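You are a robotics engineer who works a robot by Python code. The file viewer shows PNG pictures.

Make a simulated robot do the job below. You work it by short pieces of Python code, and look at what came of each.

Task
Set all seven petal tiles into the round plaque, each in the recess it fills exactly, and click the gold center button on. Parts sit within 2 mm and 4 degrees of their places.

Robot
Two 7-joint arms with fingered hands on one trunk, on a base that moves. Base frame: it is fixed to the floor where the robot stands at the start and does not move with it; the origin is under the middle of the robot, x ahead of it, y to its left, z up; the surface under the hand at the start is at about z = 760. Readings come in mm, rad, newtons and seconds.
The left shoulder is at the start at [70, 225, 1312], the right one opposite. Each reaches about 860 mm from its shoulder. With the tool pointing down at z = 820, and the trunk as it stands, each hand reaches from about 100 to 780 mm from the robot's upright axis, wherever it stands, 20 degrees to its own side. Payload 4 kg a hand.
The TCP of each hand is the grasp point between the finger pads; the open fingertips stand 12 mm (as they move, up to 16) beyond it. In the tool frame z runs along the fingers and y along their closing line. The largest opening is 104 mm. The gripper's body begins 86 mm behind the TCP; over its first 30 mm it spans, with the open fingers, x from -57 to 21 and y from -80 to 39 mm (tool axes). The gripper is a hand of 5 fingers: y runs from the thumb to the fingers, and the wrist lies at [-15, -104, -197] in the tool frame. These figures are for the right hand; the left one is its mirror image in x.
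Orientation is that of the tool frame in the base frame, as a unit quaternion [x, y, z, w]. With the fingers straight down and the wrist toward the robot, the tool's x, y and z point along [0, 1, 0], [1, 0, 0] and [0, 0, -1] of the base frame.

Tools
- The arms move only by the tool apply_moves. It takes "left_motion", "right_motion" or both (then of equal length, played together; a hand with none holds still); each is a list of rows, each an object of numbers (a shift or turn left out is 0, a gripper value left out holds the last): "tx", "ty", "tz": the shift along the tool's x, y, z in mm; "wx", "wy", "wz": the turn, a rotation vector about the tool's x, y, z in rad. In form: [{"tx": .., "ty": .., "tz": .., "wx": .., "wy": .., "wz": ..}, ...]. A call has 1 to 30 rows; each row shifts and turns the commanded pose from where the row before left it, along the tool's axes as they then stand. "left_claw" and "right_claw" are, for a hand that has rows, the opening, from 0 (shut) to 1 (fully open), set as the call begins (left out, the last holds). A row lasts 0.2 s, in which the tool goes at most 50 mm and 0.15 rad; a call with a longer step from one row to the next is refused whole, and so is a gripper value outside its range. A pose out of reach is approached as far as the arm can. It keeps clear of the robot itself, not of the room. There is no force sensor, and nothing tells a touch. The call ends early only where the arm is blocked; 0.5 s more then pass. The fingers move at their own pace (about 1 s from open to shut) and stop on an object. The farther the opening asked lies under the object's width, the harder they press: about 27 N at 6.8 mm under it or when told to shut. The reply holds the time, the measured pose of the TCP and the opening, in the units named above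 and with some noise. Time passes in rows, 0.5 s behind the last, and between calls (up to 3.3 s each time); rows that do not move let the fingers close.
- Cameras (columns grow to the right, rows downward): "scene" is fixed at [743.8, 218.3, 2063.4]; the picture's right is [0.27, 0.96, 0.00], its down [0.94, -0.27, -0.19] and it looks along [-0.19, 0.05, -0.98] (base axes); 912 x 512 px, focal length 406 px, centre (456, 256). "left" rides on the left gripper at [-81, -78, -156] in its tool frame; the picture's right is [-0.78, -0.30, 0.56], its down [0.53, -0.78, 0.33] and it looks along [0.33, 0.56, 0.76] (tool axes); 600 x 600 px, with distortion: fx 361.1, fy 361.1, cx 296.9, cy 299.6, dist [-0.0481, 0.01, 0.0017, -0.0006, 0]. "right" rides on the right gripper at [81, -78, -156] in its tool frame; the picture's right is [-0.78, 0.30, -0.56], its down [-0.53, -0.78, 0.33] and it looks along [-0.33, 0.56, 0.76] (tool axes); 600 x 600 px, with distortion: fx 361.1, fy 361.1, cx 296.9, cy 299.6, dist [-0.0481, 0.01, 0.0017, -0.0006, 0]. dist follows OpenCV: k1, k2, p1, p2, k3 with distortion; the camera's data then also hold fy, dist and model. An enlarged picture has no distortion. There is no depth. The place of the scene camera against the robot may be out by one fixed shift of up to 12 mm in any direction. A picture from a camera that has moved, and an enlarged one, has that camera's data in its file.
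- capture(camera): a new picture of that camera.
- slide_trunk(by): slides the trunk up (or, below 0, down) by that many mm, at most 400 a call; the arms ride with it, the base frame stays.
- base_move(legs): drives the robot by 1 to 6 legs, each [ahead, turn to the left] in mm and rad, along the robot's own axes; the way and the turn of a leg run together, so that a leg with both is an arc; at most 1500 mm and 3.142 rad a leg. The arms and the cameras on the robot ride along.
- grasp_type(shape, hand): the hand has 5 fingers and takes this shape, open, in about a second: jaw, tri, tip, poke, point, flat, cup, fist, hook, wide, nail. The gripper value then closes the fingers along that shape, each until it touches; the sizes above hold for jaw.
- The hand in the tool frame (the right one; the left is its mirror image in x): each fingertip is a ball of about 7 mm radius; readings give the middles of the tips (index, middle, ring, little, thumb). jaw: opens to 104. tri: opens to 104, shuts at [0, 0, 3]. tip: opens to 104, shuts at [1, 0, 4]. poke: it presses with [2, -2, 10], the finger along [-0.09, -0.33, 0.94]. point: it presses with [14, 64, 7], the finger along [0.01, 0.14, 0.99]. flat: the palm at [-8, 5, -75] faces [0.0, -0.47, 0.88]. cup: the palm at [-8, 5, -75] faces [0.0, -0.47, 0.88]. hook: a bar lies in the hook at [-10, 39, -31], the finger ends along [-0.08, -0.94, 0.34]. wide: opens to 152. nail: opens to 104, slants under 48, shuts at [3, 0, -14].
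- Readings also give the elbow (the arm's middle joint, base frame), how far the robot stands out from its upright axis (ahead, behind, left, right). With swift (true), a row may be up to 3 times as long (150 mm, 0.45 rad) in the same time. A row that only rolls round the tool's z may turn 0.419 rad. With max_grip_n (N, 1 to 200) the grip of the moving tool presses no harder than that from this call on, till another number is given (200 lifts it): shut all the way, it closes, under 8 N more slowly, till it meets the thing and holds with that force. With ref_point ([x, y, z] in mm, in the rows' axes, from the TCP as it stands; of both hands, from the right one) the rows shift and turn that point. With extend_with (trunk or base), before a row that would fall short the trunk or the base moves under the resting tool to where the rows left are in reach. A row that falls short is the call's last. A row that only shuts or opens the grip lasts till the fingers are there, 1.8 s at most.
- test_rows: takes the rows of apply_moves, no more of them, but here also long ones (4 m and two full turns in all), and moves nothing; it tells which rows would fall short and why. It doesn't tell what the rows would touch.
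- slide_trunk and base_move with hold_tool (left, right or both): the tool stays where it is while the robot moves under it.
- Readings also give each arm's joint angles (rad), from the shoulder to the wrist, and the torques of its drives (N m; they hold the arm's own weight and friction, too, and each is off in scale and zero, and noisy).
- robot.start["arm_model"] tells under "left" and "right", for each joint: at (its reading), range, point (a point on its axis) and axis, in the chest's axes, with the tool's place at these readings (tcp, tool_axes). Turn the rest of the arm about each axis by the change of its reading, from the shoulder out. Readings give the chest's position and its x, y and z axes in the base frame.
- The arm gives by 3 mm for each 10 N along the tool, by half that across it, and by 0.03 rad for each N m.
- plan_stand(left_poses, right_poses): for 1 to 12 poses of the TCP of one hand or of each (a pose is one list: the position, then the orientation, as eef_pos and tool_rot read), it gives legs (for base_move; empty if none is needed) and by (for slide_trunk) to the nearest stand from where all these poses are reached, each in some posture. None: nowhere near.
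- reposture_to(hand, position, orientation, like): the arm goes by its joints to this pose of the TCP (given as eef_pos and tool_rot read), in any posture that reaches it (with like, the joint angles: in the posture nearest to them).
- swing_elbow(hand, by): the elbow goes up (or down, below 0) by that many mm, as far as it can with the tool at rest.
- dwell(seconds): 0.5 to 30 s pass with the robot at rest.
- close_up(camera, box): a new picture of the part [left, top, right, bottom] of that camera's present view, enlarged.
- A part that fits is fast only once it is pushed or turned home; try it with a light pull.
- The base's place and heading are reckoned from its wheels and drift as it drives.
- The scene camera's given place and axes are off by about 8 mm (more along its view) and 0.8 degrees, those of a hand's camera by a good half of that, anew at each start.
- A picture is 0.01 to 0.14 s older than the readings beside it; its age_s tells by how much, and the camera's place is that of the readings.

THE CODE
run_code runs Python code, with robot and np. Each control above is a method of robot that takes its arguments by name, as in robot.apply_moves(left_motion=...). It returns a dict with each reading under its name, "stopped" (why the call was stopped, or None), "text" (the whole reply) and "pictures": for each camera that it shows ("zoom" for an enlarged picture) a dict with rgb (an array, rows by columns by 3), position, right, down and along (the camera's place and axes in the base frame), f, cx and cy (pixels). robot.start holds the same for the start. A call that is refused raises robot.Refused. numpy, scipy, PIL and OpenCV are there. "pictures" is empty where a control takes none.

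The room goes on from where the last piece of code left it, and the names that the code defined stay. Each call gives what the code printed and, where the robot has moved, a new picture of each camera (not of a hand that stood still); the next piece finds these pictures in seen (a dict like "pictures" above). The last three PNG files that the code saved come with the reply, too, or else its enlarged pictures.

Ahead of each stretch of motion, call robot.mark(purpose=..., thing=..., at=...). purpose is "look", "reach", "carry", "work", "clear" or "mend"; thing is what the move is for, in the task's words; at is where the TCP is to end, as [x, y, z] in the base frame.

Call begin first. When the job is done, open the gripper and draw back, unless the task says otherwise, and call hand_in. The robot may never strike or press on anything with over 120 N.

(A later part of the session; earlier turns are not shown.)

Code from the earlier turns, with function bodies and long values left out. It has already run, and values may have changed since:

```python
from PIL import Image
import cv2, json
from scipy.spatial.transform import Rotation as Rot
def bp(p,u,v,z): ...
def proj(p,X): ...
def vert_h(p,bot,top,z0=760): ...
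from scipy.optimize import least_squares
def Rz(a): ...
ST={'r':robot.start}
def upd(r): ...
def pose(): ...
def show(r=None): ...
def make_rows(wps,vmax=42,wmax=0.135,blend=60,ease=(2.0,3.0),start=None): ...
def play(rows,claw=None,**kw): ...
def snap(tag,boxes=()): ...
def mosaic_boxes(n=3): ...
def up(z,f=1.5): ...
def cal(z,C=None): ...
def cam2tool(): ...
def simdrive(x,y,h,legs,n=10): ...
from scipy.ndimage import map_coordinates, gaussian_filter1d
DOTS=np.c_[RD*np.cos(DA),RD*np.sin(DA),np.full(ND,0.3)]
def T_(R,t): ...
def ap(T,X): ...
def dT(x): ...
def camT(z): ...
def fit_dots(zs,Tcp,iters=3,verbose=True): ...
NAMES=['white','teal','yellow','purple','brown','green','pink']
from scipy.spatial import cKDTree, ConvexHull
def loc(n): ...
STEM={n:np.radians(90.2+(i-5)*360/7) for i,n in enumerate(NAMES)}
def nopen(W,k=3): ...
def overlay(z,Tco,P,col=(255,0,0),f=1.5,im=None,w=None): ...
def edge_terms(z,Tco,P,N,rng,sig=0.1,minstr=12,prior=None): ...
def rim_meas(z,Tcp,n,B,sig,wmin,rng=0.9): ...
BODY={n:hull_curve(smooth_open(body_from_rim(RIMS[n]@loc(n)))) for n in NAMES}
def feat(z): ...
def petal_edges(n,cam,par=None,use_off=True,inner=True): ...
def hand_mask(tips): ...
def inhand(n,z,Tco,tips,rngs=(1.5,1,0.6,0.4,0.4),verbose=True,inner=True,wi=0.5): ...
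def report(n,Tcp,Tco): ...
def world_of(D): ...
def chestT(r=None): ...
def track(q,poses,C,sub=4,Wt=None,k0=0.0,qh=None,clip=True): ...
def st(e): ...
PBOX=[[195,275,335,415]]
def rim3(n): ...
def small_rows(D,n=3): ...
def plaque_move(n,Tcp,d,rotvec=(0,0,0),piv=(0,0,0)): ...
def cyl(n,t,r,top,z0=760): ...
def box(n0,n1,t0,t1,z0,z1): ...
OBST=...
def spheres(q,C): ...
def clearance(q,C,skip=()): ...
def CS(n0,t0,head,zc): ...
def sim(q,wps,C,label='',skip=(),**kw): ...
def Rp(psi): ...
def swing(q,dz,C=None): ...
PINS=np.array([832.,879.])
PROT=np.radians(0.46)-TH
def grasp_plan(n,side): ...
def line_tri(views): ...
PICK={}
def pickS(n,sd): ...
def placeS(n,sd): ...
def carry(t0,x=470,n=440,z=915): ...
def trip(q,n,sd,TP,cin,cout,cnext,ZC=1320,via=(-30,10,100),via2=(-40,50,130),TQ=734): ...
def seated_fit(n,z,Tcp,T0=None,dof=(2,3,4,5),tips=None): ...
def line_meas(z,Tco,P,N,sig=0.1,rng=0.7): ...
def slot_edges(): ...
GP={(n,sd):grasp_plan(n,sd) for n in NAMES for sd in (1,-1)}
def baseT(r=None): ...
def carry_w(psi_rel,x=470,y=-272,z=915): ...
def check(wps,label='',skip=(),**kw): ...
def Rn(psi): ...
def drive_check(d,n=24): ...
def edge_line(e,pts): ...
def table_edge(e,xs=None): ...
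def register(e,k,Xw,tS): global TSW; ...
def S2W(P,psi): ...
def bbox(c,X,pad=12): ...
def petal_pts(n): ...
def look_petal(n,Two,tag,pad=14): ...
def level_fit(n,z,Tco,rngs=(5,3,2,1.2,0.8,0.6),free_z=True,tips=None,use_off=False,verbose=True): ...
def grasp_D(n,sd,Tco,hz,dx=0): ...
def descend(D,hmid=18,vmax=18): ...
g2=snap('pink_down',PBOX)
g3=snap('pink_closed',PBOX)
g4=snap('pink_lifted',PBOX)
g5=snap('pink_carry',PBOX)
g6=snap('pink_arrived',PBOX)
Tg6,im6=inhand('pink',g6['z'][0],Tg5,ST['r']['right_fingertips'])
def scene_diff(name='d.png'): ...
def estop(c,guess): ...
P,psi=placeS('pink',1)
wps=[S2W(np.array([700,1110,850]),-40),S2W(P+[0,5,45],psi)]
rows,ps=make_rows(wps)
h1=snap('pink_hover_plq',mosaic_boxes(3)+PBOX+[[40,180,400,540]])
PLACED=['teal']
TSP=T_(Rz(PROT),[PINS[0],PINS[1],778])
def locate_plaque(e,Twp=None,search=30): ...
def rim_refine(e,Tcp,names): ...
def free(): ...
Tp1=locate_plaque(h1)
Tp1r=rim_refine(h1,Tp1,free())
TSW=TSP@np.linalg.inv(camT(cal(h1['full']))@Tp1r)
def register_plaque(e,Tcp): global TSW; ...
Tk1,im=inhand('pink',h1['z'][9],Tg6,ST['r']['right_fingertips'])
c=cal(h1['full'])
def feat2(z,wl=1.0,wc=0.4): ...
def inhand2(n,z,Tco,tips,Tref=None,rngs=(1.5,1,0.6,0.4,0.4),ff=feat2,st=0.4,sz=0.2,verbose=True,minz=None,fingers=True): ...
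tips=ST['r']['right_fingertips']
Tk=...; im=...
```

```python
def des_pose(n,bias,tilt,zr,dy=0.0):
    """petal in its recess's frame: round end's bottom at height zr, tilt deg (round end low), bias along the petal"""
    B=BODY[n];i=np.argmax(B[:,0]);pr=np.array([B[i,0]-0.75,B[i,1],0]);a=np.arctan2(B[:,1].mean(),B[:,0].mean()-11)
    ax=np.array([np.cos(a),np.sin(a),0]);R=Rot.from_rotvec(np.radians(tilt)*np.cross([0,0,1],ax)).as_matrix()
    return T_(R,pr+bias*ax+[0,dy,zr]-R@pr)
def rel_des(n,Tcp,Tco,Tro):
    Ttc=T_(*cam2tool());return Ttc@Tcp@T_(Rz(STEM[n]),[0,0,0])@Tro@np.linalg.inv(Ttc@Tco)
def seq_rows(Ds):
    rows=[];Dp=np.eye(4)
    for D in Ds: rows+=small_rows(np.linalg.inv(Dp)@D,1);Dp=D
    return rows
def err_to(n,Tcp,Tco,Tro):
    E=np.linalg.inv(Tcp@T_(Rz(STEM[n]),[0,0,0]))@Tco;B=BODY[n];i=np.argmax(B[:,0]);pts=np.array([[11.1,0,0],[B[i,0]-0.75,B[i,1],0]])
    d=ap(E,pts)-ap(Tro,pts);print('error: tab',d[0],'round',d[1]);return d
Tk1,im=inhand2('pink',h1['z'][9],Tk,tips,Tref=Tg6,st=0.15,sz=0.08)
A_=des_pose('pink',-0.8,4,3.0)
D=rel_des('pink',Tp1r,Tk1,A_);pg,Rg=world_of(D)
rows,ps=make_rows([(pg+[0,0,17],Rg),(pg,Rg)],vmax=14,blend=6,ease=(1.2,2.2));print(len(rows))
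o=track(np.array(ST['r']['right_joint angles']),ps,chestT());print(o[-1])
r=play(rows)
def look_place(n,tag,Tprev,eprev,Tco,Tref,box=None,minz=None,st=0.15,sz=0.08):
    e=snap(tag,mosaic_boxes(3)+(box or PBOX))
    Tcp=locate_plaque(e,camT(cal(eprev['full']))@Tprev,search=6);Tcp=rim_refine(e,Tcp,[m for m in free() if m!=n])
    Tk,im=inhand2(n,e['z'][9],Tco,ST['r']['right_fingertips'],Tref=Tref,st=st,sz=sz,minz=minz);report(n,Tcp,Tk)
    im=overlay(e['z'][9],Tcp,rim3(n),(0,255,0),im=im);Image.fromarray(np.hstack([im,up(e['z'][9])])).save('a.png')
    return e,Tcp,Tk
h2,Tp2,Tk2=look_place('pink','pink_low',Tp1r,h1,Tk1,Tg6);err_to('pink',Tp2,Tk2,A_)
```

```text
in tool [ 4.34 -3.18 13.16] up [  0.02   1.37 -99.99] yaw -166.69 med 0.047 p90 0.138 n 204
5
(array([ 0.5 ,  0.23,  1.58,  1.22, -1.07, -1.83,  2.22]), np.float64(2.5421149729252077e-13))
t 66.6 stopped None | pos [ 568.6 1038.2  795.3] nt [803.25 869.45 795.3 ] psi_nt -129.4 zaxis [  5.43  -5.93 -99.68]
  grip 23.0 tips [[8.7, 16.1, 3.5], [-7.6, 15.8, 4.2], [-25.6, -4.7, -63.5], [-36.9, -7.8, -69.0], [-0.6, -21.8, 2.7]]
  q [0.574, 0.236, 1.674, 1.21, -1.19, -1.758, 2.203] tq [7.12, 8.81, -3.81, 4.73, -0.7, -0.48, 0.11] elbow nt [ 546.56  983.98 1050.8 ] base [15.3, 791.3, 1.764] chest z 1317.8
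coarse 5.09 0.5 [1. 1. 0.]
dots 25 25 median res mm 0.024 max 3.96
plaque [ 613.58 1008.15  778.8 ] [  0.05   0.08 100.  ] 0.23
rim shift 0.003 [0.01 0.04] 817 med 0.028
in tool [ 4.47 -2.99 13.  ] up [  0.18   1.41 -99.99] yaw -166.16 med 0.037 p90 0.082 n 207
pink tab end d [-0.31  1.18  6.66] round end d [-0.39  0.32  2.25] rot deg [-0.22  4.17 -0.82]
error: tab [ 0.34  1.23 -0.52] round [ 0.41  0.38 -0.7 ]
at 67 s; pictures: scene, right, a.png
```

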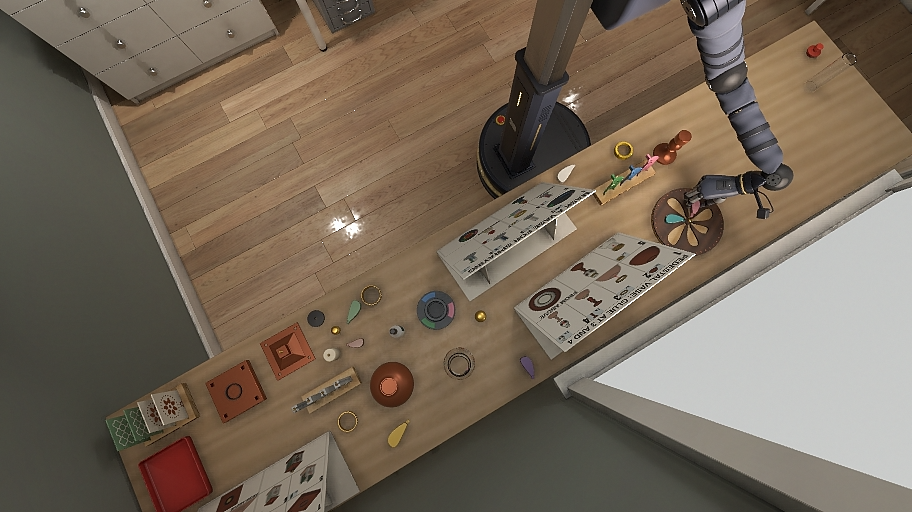

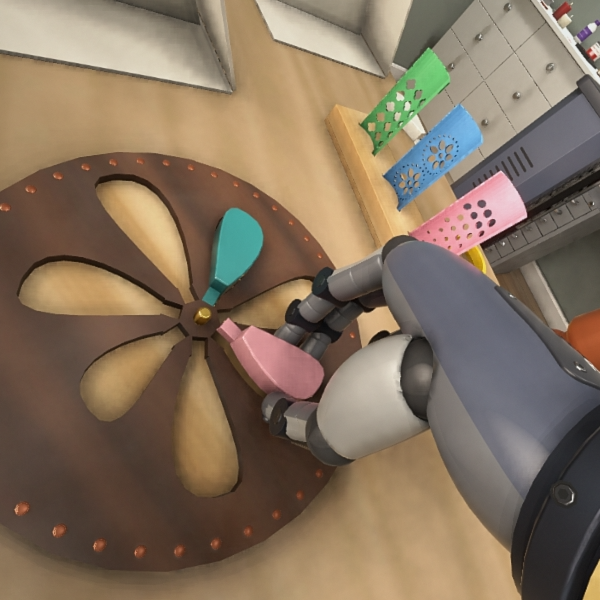

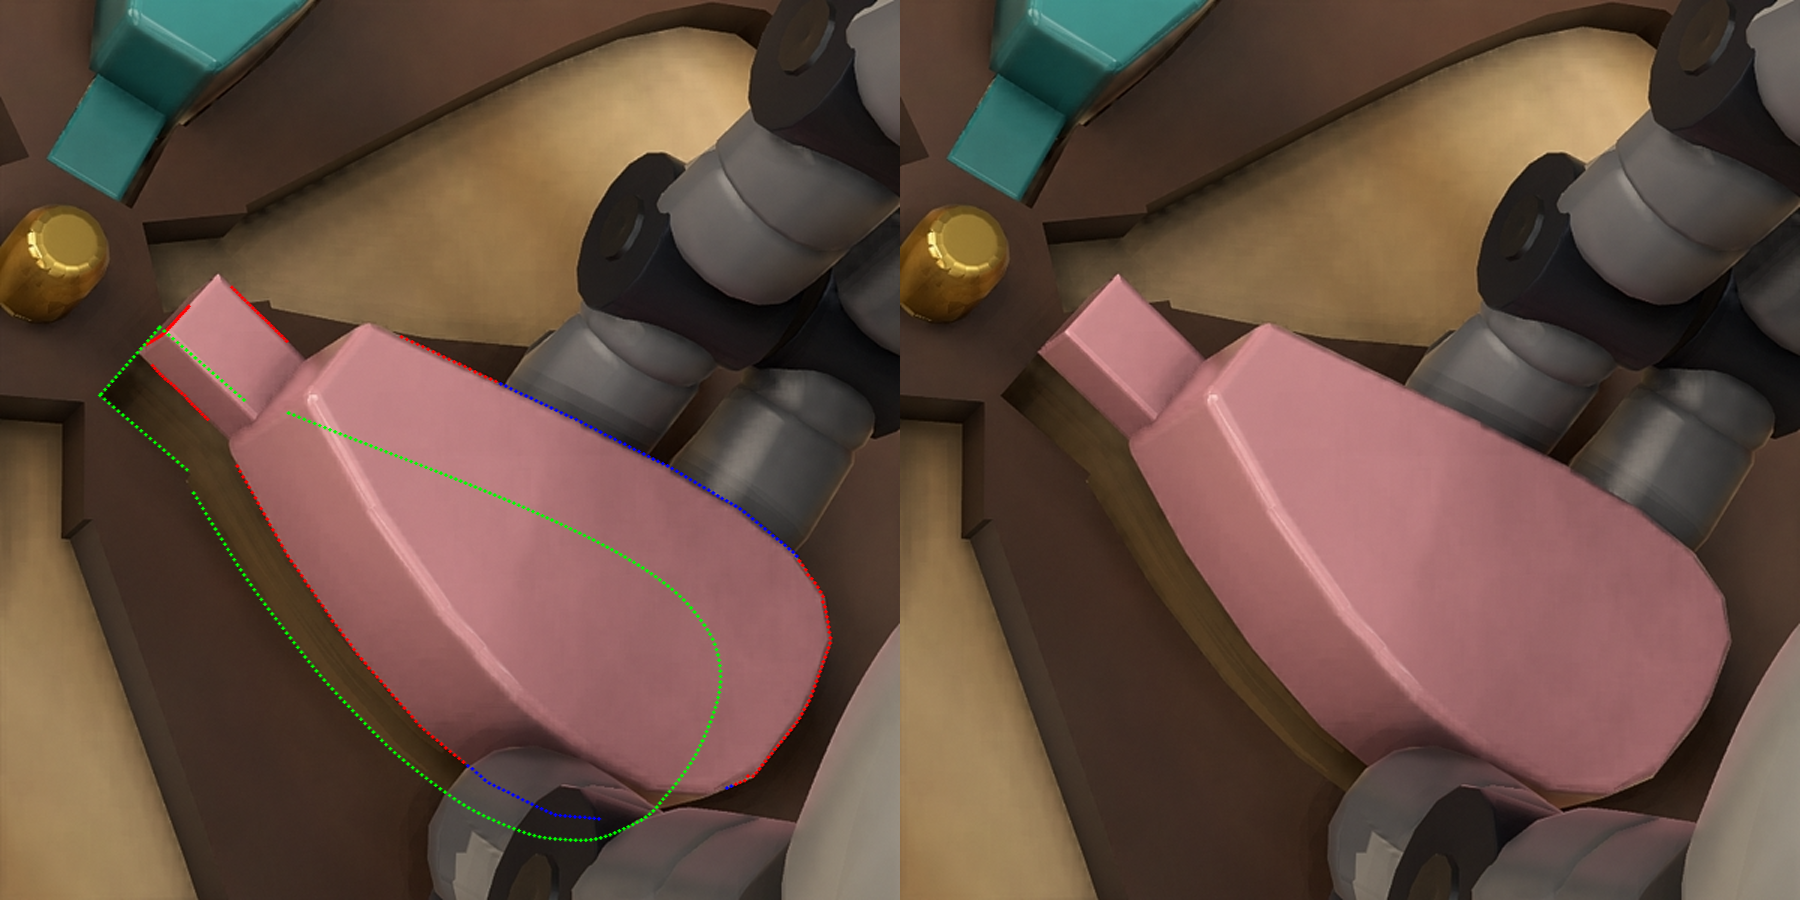

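```python
def insertion(n,Tcp,Tk,depth=2.2,tilt=4):
    st=[(-0.8,tilt,0.8),(-0.8,tilt,-1.0),(-0.4,tilt,-depth-0.4),(0.2,tilt*0.7,-depth-0.5),(0.2,tilt*0.35,-depth-0.3),(0.1,0,-depth)]
    return seq_rows([rel_des(n,Tcp,Tk,des_pose(n,*a)) for a in st])
r=play(insertion('pink',Tp2,Tk2,2.1))
h3,Tp3,Tk3=look_place('pink','pink_in',Tp2,h2,Tk2,Tk2,minz=3,st=1.0,sz=0.5)
print('rigid:');report('pink',Tp3,Tk2)
```

```text
t 68.0 stopped None | pos [ 568.9 1037.   790. ] nt [803.26 868.22 790.  ] psi_nt -128.4 zaxis [ -0.3   -1.37 -99.99]
  grip 23.0 tips [[8.7, 16.1, 3.5], [-7.6, 15.8, 4.2], [-25.6, -4.7, -63.5], [-35.9, -7.1, -69.0], [-0.6, -21.8, 2.7]]
  q [0.569, 0.264, 1.7, 1.19, -1.159, -1.77, 2.138] tq [7.51, 8.81, -3.63, 4.14, -0.6, -0.66, 0.04] elbow nt [ 554.    983.25 1053.  ] base [15.3, 791.3, 1.764] chest z 1317.8
coarse 5.12 0.0 [1. 0. 0.]
dots 24 26 median res mm 0.02 max 4.07
plaque [ 613.81 1007.34  778.3 ] [  0.07   0.11 100.  ] 0.2
rim shift 0.004 [0.01 0.05] 776 med 0.027
in tool [ 4.46 -3.   12.94] up [  0.17   1.54 -99.99] yaw -166.06 med 0.013 p90 0.032 n 94
pink tab end d [-0.09  0.88 -0.6 ] round end d [-0.08  0.76 -0.53] rot deg [-0.23 -0.1  -0.11]
rigid:
pink tab end d [-0.1   0.82 -0.66] round end d [-0.1   0.81 -0.58] rot deg [-0.15 -0.08 -0.  ]
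at 68 s; pictures: scene, right, a.png
```

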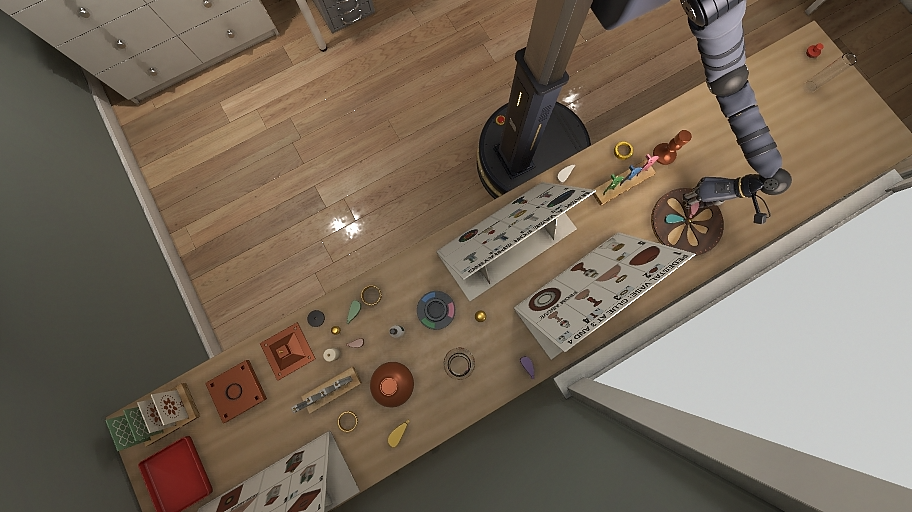

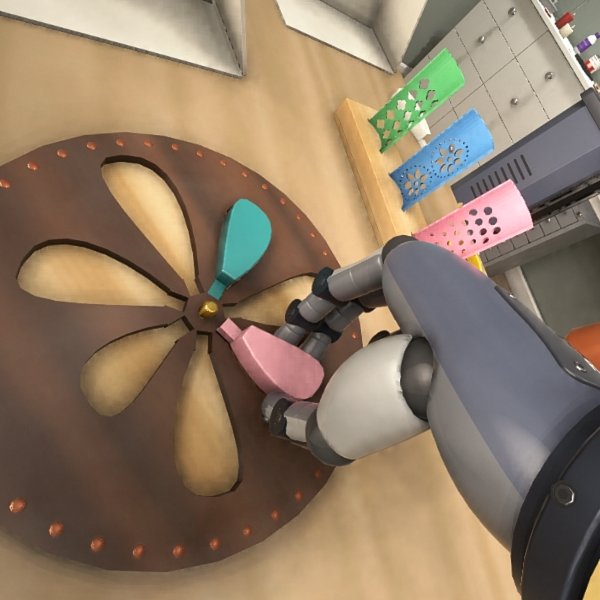

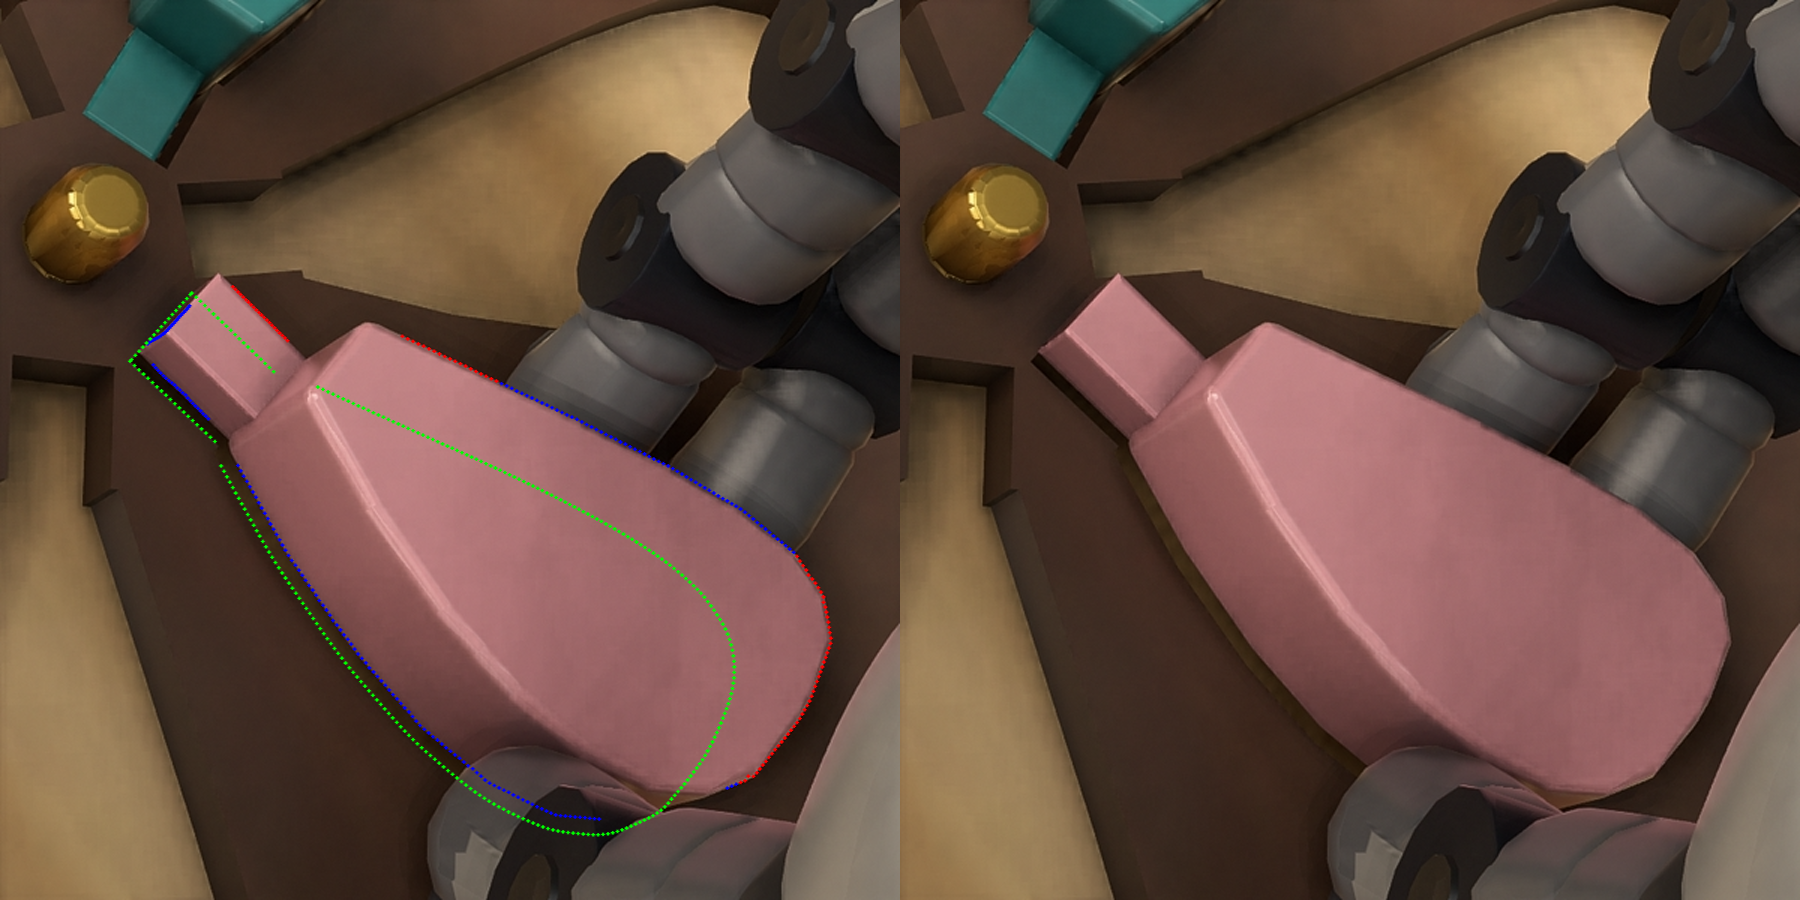

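```python
Ds=[plaque_move('pink',Tp3,np.array(d)) for d in ([0.1,-0.8,0],[0.1,-0.8,-0.9],[0.1,-0.8,-2.0])]
r=play(seq_rows(Ds))
h4,Tp4,Tk4=look_place('pink','pink_in2',Tp3,h3,Tk2,Tk2,minz=3,st=1.0,sz=0.5)
print('rigid:');report('pink',Tp4,Tk2)
```

```text
t 68.8 stopped None | pos [ 569.2 1039.3  789.1] nt [804.1  870.37 789.1 ] psi_nt -128.4 zaxis [ -0.06  -1.22 -99.99]
  grip 23.3 tips [[8.7, 16.1, 3.5], [-7.6, 15.8, 4.2], [-25.6, -4.7, -63.5], [-37.9, -6.5, -68.3], [0.1, -20.8, 2.2]]
  q [0.569, 0.265, 1.7, 1.185, -1.159, -1.766, 2.142] tq [6.43, 7.3, -2.82, 3.34, -0.24, -0.23, 0.08] elbow nt [ 557.79  980.66 1055.8 ] base [15.3, 791.3, 1.764] chest z 1317.8
coarse 5.16 0.5 [1. 2. 0.]
dots 26 28 median res mm 0.026 max 3.83
plaque [ 614.7  1008.55  777.59] [ -0.26  -0.1  100.  ] 0.24
rim shift 0.022 [0.01 0.03] 781 med 0.026
in tool [ 4.5  -2.76 12.87] up [  0.1    2.14 -99.98] yaw -166.03 med 0.014 p90 0.033 n 86
pink tab end d [ 0.17  0.19 -0.77] round end d [ 0.18  0.01 -0.75] rot deg [-0.66 -0.08 -0.17]
rigid:
pink tab end d [ 0.25 -0.11 -0.86] round end d [ 0.25 -0.15 -0.86] rot deg [-0.24 -0.03 -0.03]
at 69 s; pictures: scene, a.png
```

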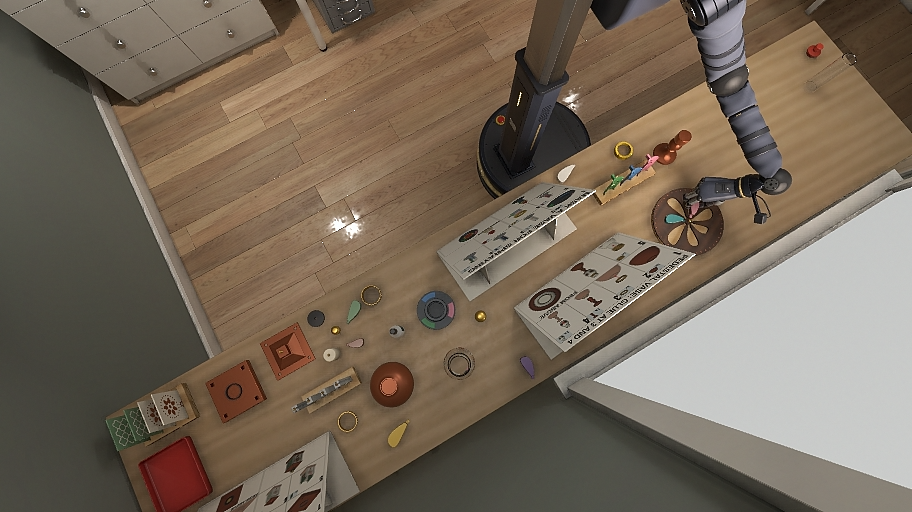

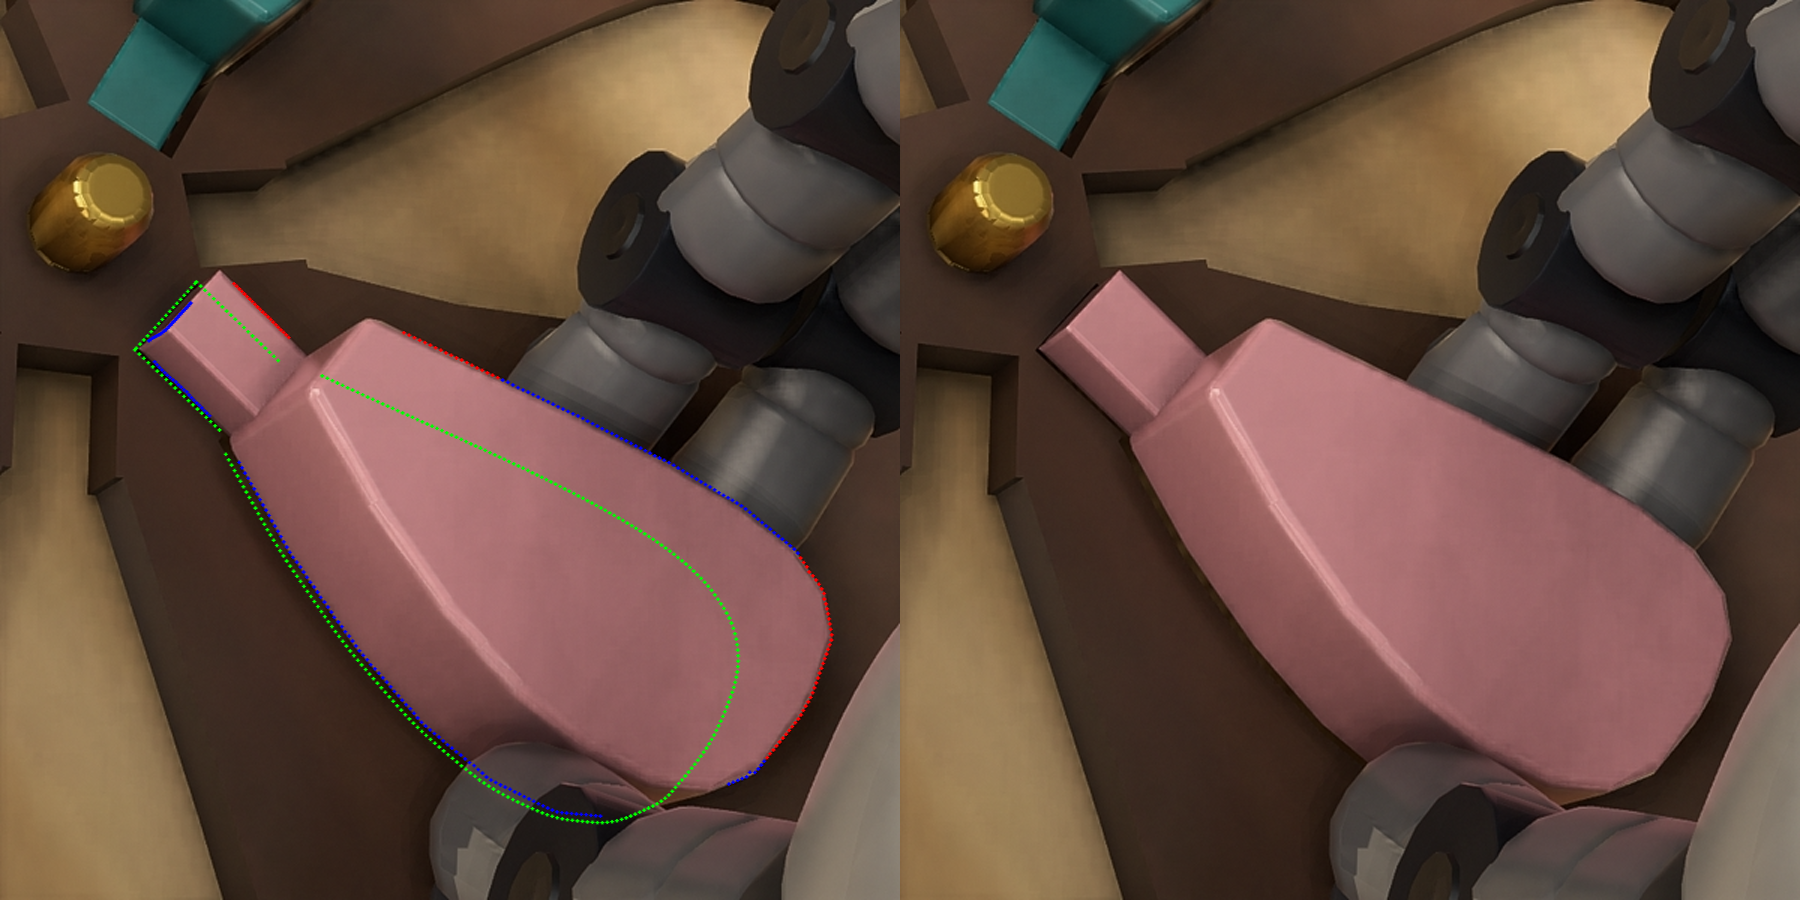

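```python
robot.mark(purpose='clear',thing='pink petal tile',at=(pose()[0]+[0,0,30]).tolist())
r=play([dict()],claw=36/104)
def look_seated(n,tag,Tprev,eprev,box=None):
    e=snap(tag,mosaic_boxes(3)+(box or PBOX))
    Tcp=locate_plaque(e,camT(cal(eprev['full']))@Tprev,search=6)
    Ts,im=seated_fit(n,e['z'][9],Tcp,dof=(2,3,4),tips=ST['r']['right_fingertips']);report(n,Tcp,Ts)
    Image.fromarray(np.hstack([im,up(e['z'][9])])).save('a.png');return e,Tcp
h5,Tp5=look_seated('pink','pink_open',Tp4,h4)
print('hand now:');report('pink',Tp5,Tk2)
```

```text
t 70.3 stopped None | pos [ 570.2 1036.5  789.4] nt [804.4  867.42 789.4 ] psi_nt -128.4 zaxis [  0.1   -1.45 -99.99]
  grip 40.8 tips [[9.0, 25.9, 4.4], [-8.4, 26.2, 4.7], [-25.8, -4.9, -57.2], [-36.8, -7.8, -61.9], [-0.4, -29.1, 2.9]]
  q [0.569, 0.265, 1.7, 1.187, -1.157, -1.766, 2.142] tq [8.0, 6.91, -3.55, 4.24, -0.04, -0.26, -0.04] elbow nt [ 556.31  976.39 1053.2 ] base [15.3, 791.3, 1.764] chest z 1318.3
coarse 5.32 0.0 [-2. -2. -0.]
dots 25 27 median res mm 0.026 max 0.1
plaque [ 613.46 1007.54  779.  ] [ -0.05   0.09 100.  ] 0.13
pink tab end d [-0.04  0.2  -6.  ] round end d [-0.11  0.8  -6.  ] rot deg [0.   0.   0.57]
hand now:
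pink tab end d [-0.28  0.44 -0.87] round end d [-0.27  0.38 -0.92] rot deg [-0.33  0.01 -0.06]
at 70 s; pictures: scene, right, a.png
```

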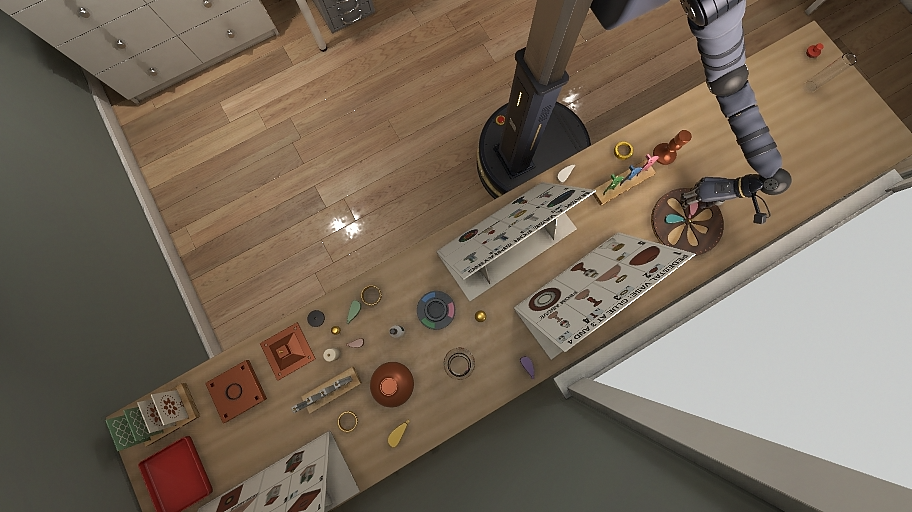

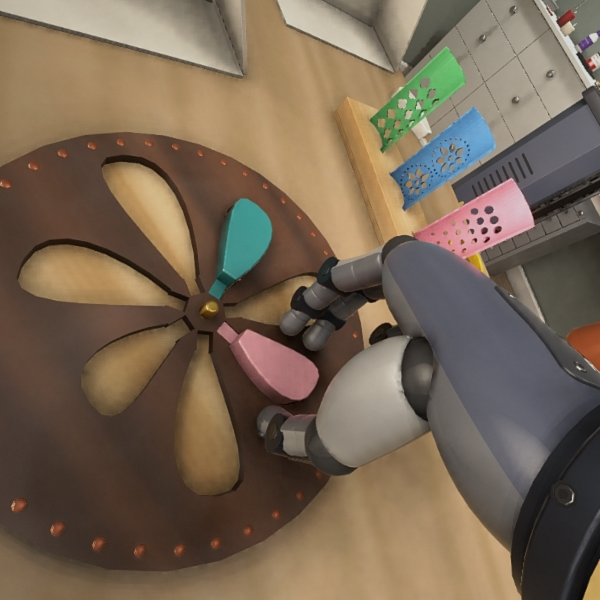

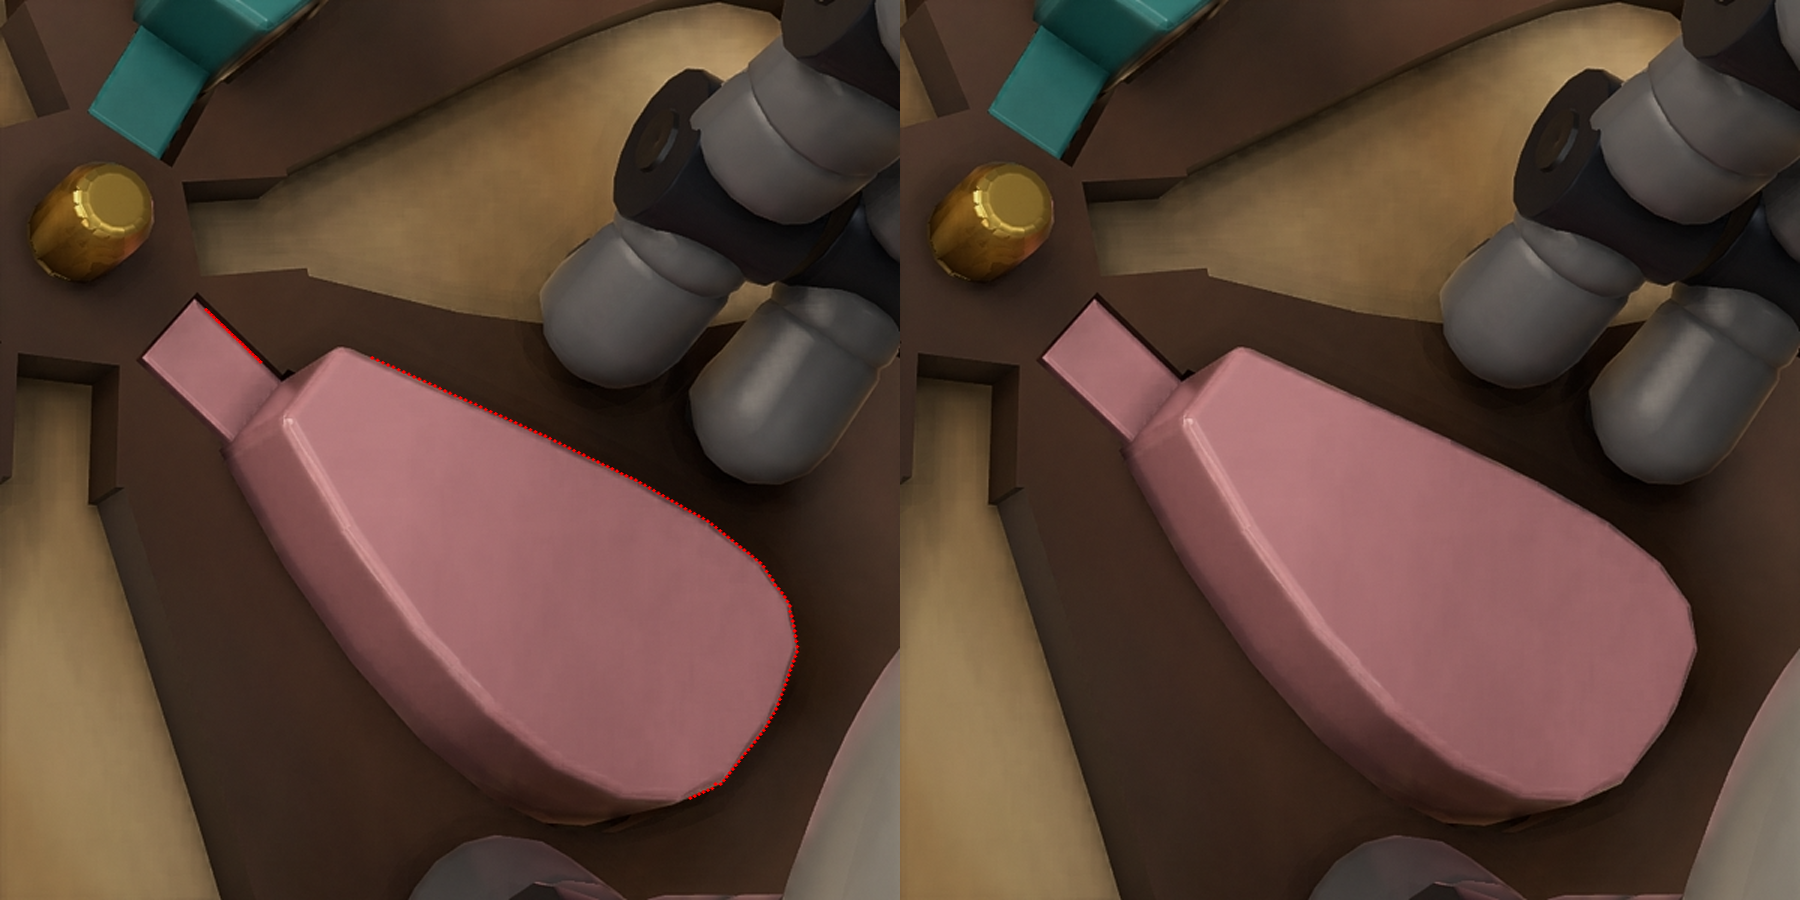

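```python
PLACED.append('pink');register_plaque(h5,Tp5)
OBST['stencils']=box(600,650,680,880,760,875);OBST['candle']=cyl(634,-327,21,835);OBST['roof']=cyl(554,-436,25,830);OBST['posts']=box(708,742,-465,-308,760,925)
TREES={k:cKDTree(v) for k,v in OBST.items()}
p,R=pose();Ps=ap(TSW,p)[0]
wps=[(p+[0,0,45],R),S2W(np.array([700,1110,860]),-50),carry_w(-55,x=470,y=-245,z=900)]
qc=check(wps,'retreat',blend=[25,80])
P,psi=pickS('brown',-1);print(P,psi)
for TP in (-450,-520,-600):
    Cp=CS(160,TP,89,1318)
    q2=sim(qc,[(P+[-40,25,95],Rp(psi)),(P+[0,5,45],Rp(psi)),(P,Rp(psi))],Cp,'pick %d'%TP)
    q3=sim(q2,[(P+[0,5,45],Rp(psi)),(P+[-40,25,95],Rp(psi)),(np.array([410,TP+470,900]),Rp(20))],Cp,'carry')
    Pq,pq=placeS('brown',-1)
    q4=sim(q3,[(np.array([730,1060,880]),Rp(-20)),(Pq+[0,0,45],Rp(pq)),(Pq,Rp(pq))],CS(178,770,89,1318),'place')
```

```text
base in S [200. 811.] 87.37
retreat        rows 25 q [ 0.06 -0.39  0.1   1.91 -0.84 -1.4   0.69] err 0.0 marg j2 0.00 elbow [ 312.  910. 1014.] [(86, 'stick', 'hand'), (102, 'stencils', 'hand'), (108, 'sill', 'cam')]
[ 640.55 -241.35  773.  ] -5.465225151563942
pick -450      rows 13 q [-0.3  -0.25  0.73  1.91 -0.51 -1.14  1.02] err 0.0 marg j2 0.01 elbow [ 318. -465. 1005.] [(9, 'candle', 'hand'), (34, 'finial', 'hand'), (44, 'posts', 'hand')]
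carry          rows 13 q [ 0.12 -0.4   0.1   1.83 -0.97 -1.51  0.93] err 0.0 marg j2 0.00 elbow [ 261. -325. 1018.] [(13, 'candle', 'hand'), (38, 'finial', 'hand'), (45, 'posts', 'hand')]
place          rows 17 q [ 0.05  0.24  1.18  1.33 -0.56 -1.32  1.22] err 0.0 marg j2 0.01 elbow [ 501.  858. 1003.] [(65, 'stick', 'fore'), (74, 'stencils', 'fore'), (85, 'sill', 'hand')]
pick -520      rows 12 q [-0.13 -0.21  0.69  1.79 -0.63 -1.2   1.05] err 0.0 marg j2 0.01 elbow [ 331. -479.  993.] [(9, 'candle', 'hand'), (34, 'finial', 'hand'), (44, 'posts', 'hand')]
carry          rows 12 q [ 0.12 -0.4   0.1   1.83 -0.97 -1.51  0.93] err 0.0 marg j2 0.00 elbow [ 261. -395. 1018.] [(13, 'candle', 'hand'), (37, 'finial', 'hand'), (45, 'posts', 'hand')]
place          rows 17 q [ 0.05  0.24  1.18  1.33 -0.56 -1.32  1.22] err 0.0 marg j2 0.01 elbow [ 501.  858. 1003.] [(65, 'stick', 'fore'), (74, 'stencils', 'fore'), (85, 'sill', 'hand')]
pick -600      rows 11 q [ 0.07 -0.15  0.64  1.6  -0.73 -1.24  1.11] err 0.0 marg j2 0.01 elbow [ 349. -494.  992.] [(9, 'candle', 'hand'), (34, 'finial', 'hand'), (44, 'posts', 'hand')]
carry          rows 11 q [ 0.12 -0.4   0.1   1.83 -0.97 -1.51  0.93] err 0.0 marg j2 0.00 elbow [ 260. -475. 1018.] [(12, 'candle', 'hand'), (37, 'finial', 'hand'), (45, 'posts', 'hand')]
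place          rows 17 q [ 0.05  0.24  1.19  1.33 -0.56 -1.32  1.22] err 0.0 marg j2 0.01 elbow [ 501.  858. 1003.] [(65, 'stick', 'fore'), (74, 'stencils', 'fore'), (85, 'sill', 'hand')]
at 70 s; pictures: none, as the robot has not moved
```

```python
wps=[(p+[0,0,45],R),S2W(np.array([700,1110,860]),-55),carry_w(-55,x=490,y=-255,z=900)]
rows,ps=make_rows(wps,blend=[25,80]);print(robot.test_rows(right_motion=rows)['text'][:200])
robot.mark(purpose='clear',thing='pink petal tile',at=wps[-1][0].tolist())
r=play(rows);print(r['stands out'])
def drive_check(d,a=0,n=28):
    q=np.array(ST['r']['right_joint angles']);best={};legd=1e9
    for x,y,h in [(0,0,0)]+simdrive(0,0,0,[[d,a]],n):
        Bn=TSW@baseT()@T_(Rz(h),[x,y,0]);C=Bn@np.linalg.inv(baseT())@chestT()
        legd=min(legd,np.hypot(Bn[0,3]-512,Bn[1,3]-345)-18-270)
        for dd,k,w in clearance(q,C)[:3]:
            if dd<best.get(k,(999,))[0]: best[k]=(dd,w)
    print(sorted([(v[0],k,v[1]) for k,v in best.items()])[:3],'leg',round(legd),'end',Bn[:2,3].round(),np.degrees(np.arctan2(Bn[1,0],Bn[0,0])).round(1))
drive_check(-1320,np.radians(2.5))
```

```text
every row is in reach
right fingertips at the last pose, as now bent (base frame): [[184.0, 1347.0, 896.0], [195.0, 1335.0, 896.0], [187.0, 1302.0, 957.0], [193.0, 1292.0, 962.0], [152.0, 1301.0, 897.
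t 76.3 stopped None | pos [ 172.5 1321.4  899.5] nt [ 487.6 1240.2  899.5] psi_nt 32.3 zaxis [   0.11   -0.26 -100.  ]
  grip 36.9 tips [[9.1, 24.4, 4.3], [-7.5, 24.2, 3.7], [-24.4, -6.6, -55.4], [-36.8, -7.8, -61.9], [-0.3, -25.9, 2.2]]
  q [0.157, 0.12, -0.265, 1.847, -0.449, -1.709, 1.093] tq [9.42, 0.52, 0.83, 6.66, -0.61, 0.32, 0.03] elbow nt [ 481.19  886.92 1000.9 ] base [15.3, 791.3, 1.764] chest z 1317.8
[540.0, 270.0, 545.0, 319.0]
[(64, 'board1', 'tips'), (83, 'stick', 'hand'), (104, 'yring', 'tips')] leg 42 end [ 168. -509.] 89.9
at 76 s; pictures: scene, right
```

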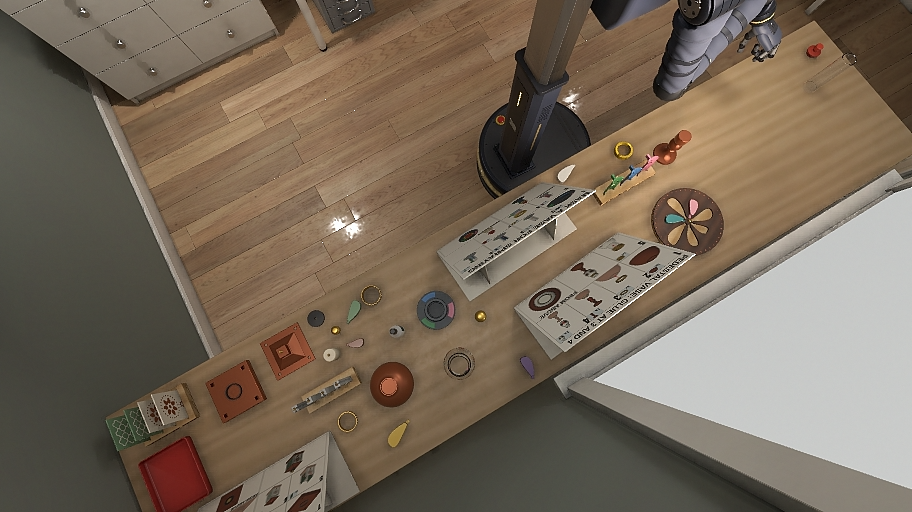

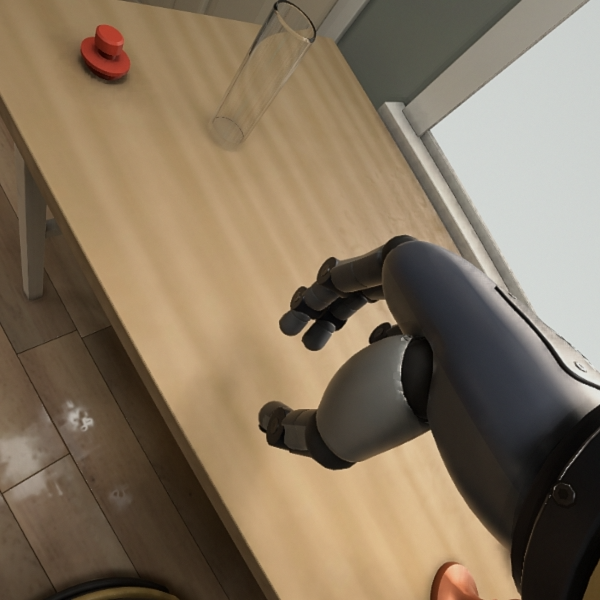

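```python
robot.mark(purpose='reach',thing='brown petal tile',at=S2W(P,psi)[0].tolist())
r=upd(robot.base_move(legs=[[-1310,float(np.radians(2.4))]]));show()
i0=snap('brown_arrive',[[100,380,400,600]])
k=table_edge(i0);T=TSW@baseT();print(T[:2,3],np.degrees(np.arctan2(T[1,0],T[0,0])))
```

```text
t 83.0 stopped None | pos [415.2  62.8 899.2] nt [418.04 -39.69 899.2 ] psi_nt 35.2 zaxis [  -0.19    0.07 -100.  ]
  grip 36.9 tips [[9.1, 24.4, 4.3], [-7.5, 24.2, 3.7], [-24.4, -6.6, -55.4], [-36.8, -7.8, -61.9], [-0.3, -25.9, 2.2]]
  q [0.155, 0.117, -0.265, 1.848, -0.45, -1.709, 1.094] tq [10.36, -0.18, 0.71, 5.76, -0.68, 0.17, 0.05] elbow nt [ 427.84 -392.49  997.4 ] base [290.7, -476.4, 1.808] chest z 1318.2
edge slope deg 0.68 dist -294.6 inliers 32 / 36
[ 167.02 -486.3 ] 89.89318864882505
at 83 s; pictures: scene, right, left, 329_zoom.png
```

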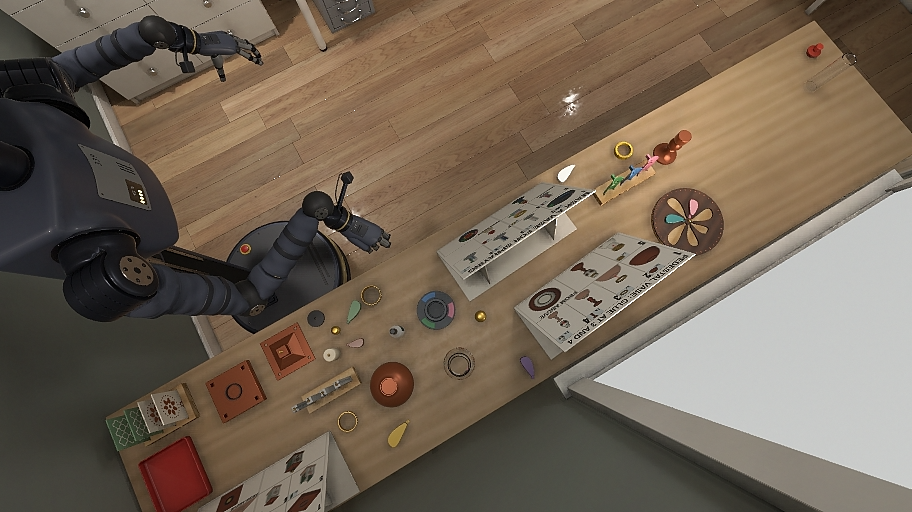

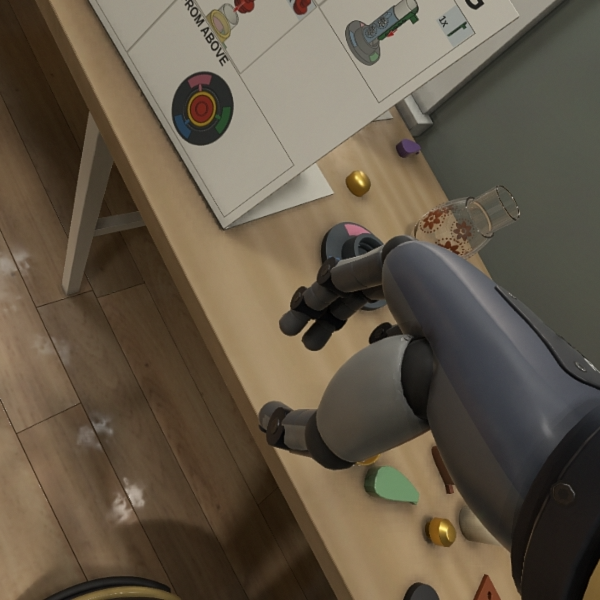

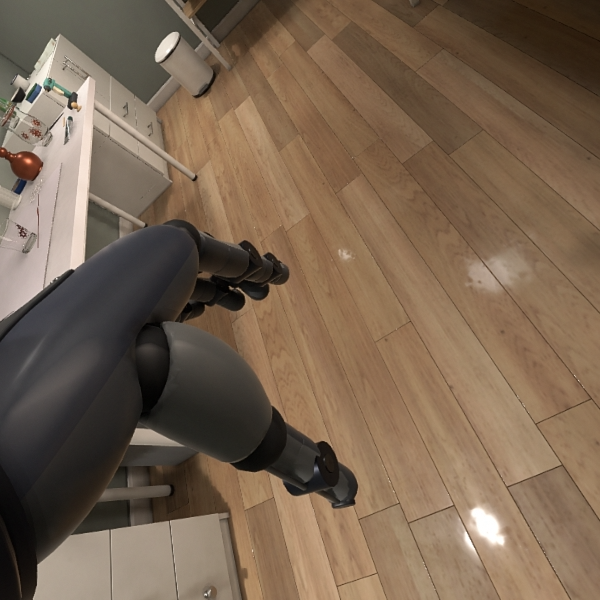

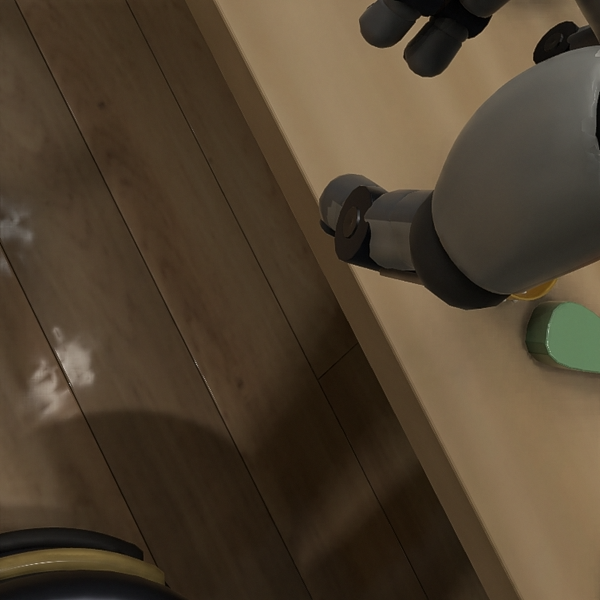

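```python
import inspect
c=cal(i0['full'])
k=table_edge(i0)
Xw=bp(c,224,229,762)
register(i0,k,Xw,110)
for nm,(u,v,z) in dict(finial=(440,531,770),tab=(451,490,762)).items(): print(nm,ap(TSW,bp(c,u,v,z)))
print(ap(PICK['brown'],[[15,0,0]]))
im=up(i0['full'],1.6)
Ti=np.linalg.inv(TSW)
for n in ['brown','green','yellow']:
    uv=proj(c,ap(Ti@PICK[n],np.c_[BODY[n],0*BODY[n][:,0]+8]))
    for a in uv[::6]: cv2.circle(im,(int(a[0]*1.6),int(a[1]*1.6)),1,(255,0,0),-1)
Image.fromarray(im).save('a.png')
print(PBOX,GP[('brown',-1)])
```

```text
edge slope deg 0.68 dist -294.6 inliers 32 / 36
base in S [ 156. -521.] 89.32
finial [[ 575.14 -282.83  770.  ]]
tab [[ 630.45 -274.55  762.  ]]
[[ 628.19 -274.57  760.  ]]
[[195, 275, 335, 415]] (array([50.3 ,  3.13]), np.float64(-1.2217304763960306), np.float64(23.171547891400195), (np.float64(0.6), np.float64(0.3), np.float64(-0.3), np.float64(0.0)))
at 83 s; pictures: a.png
```

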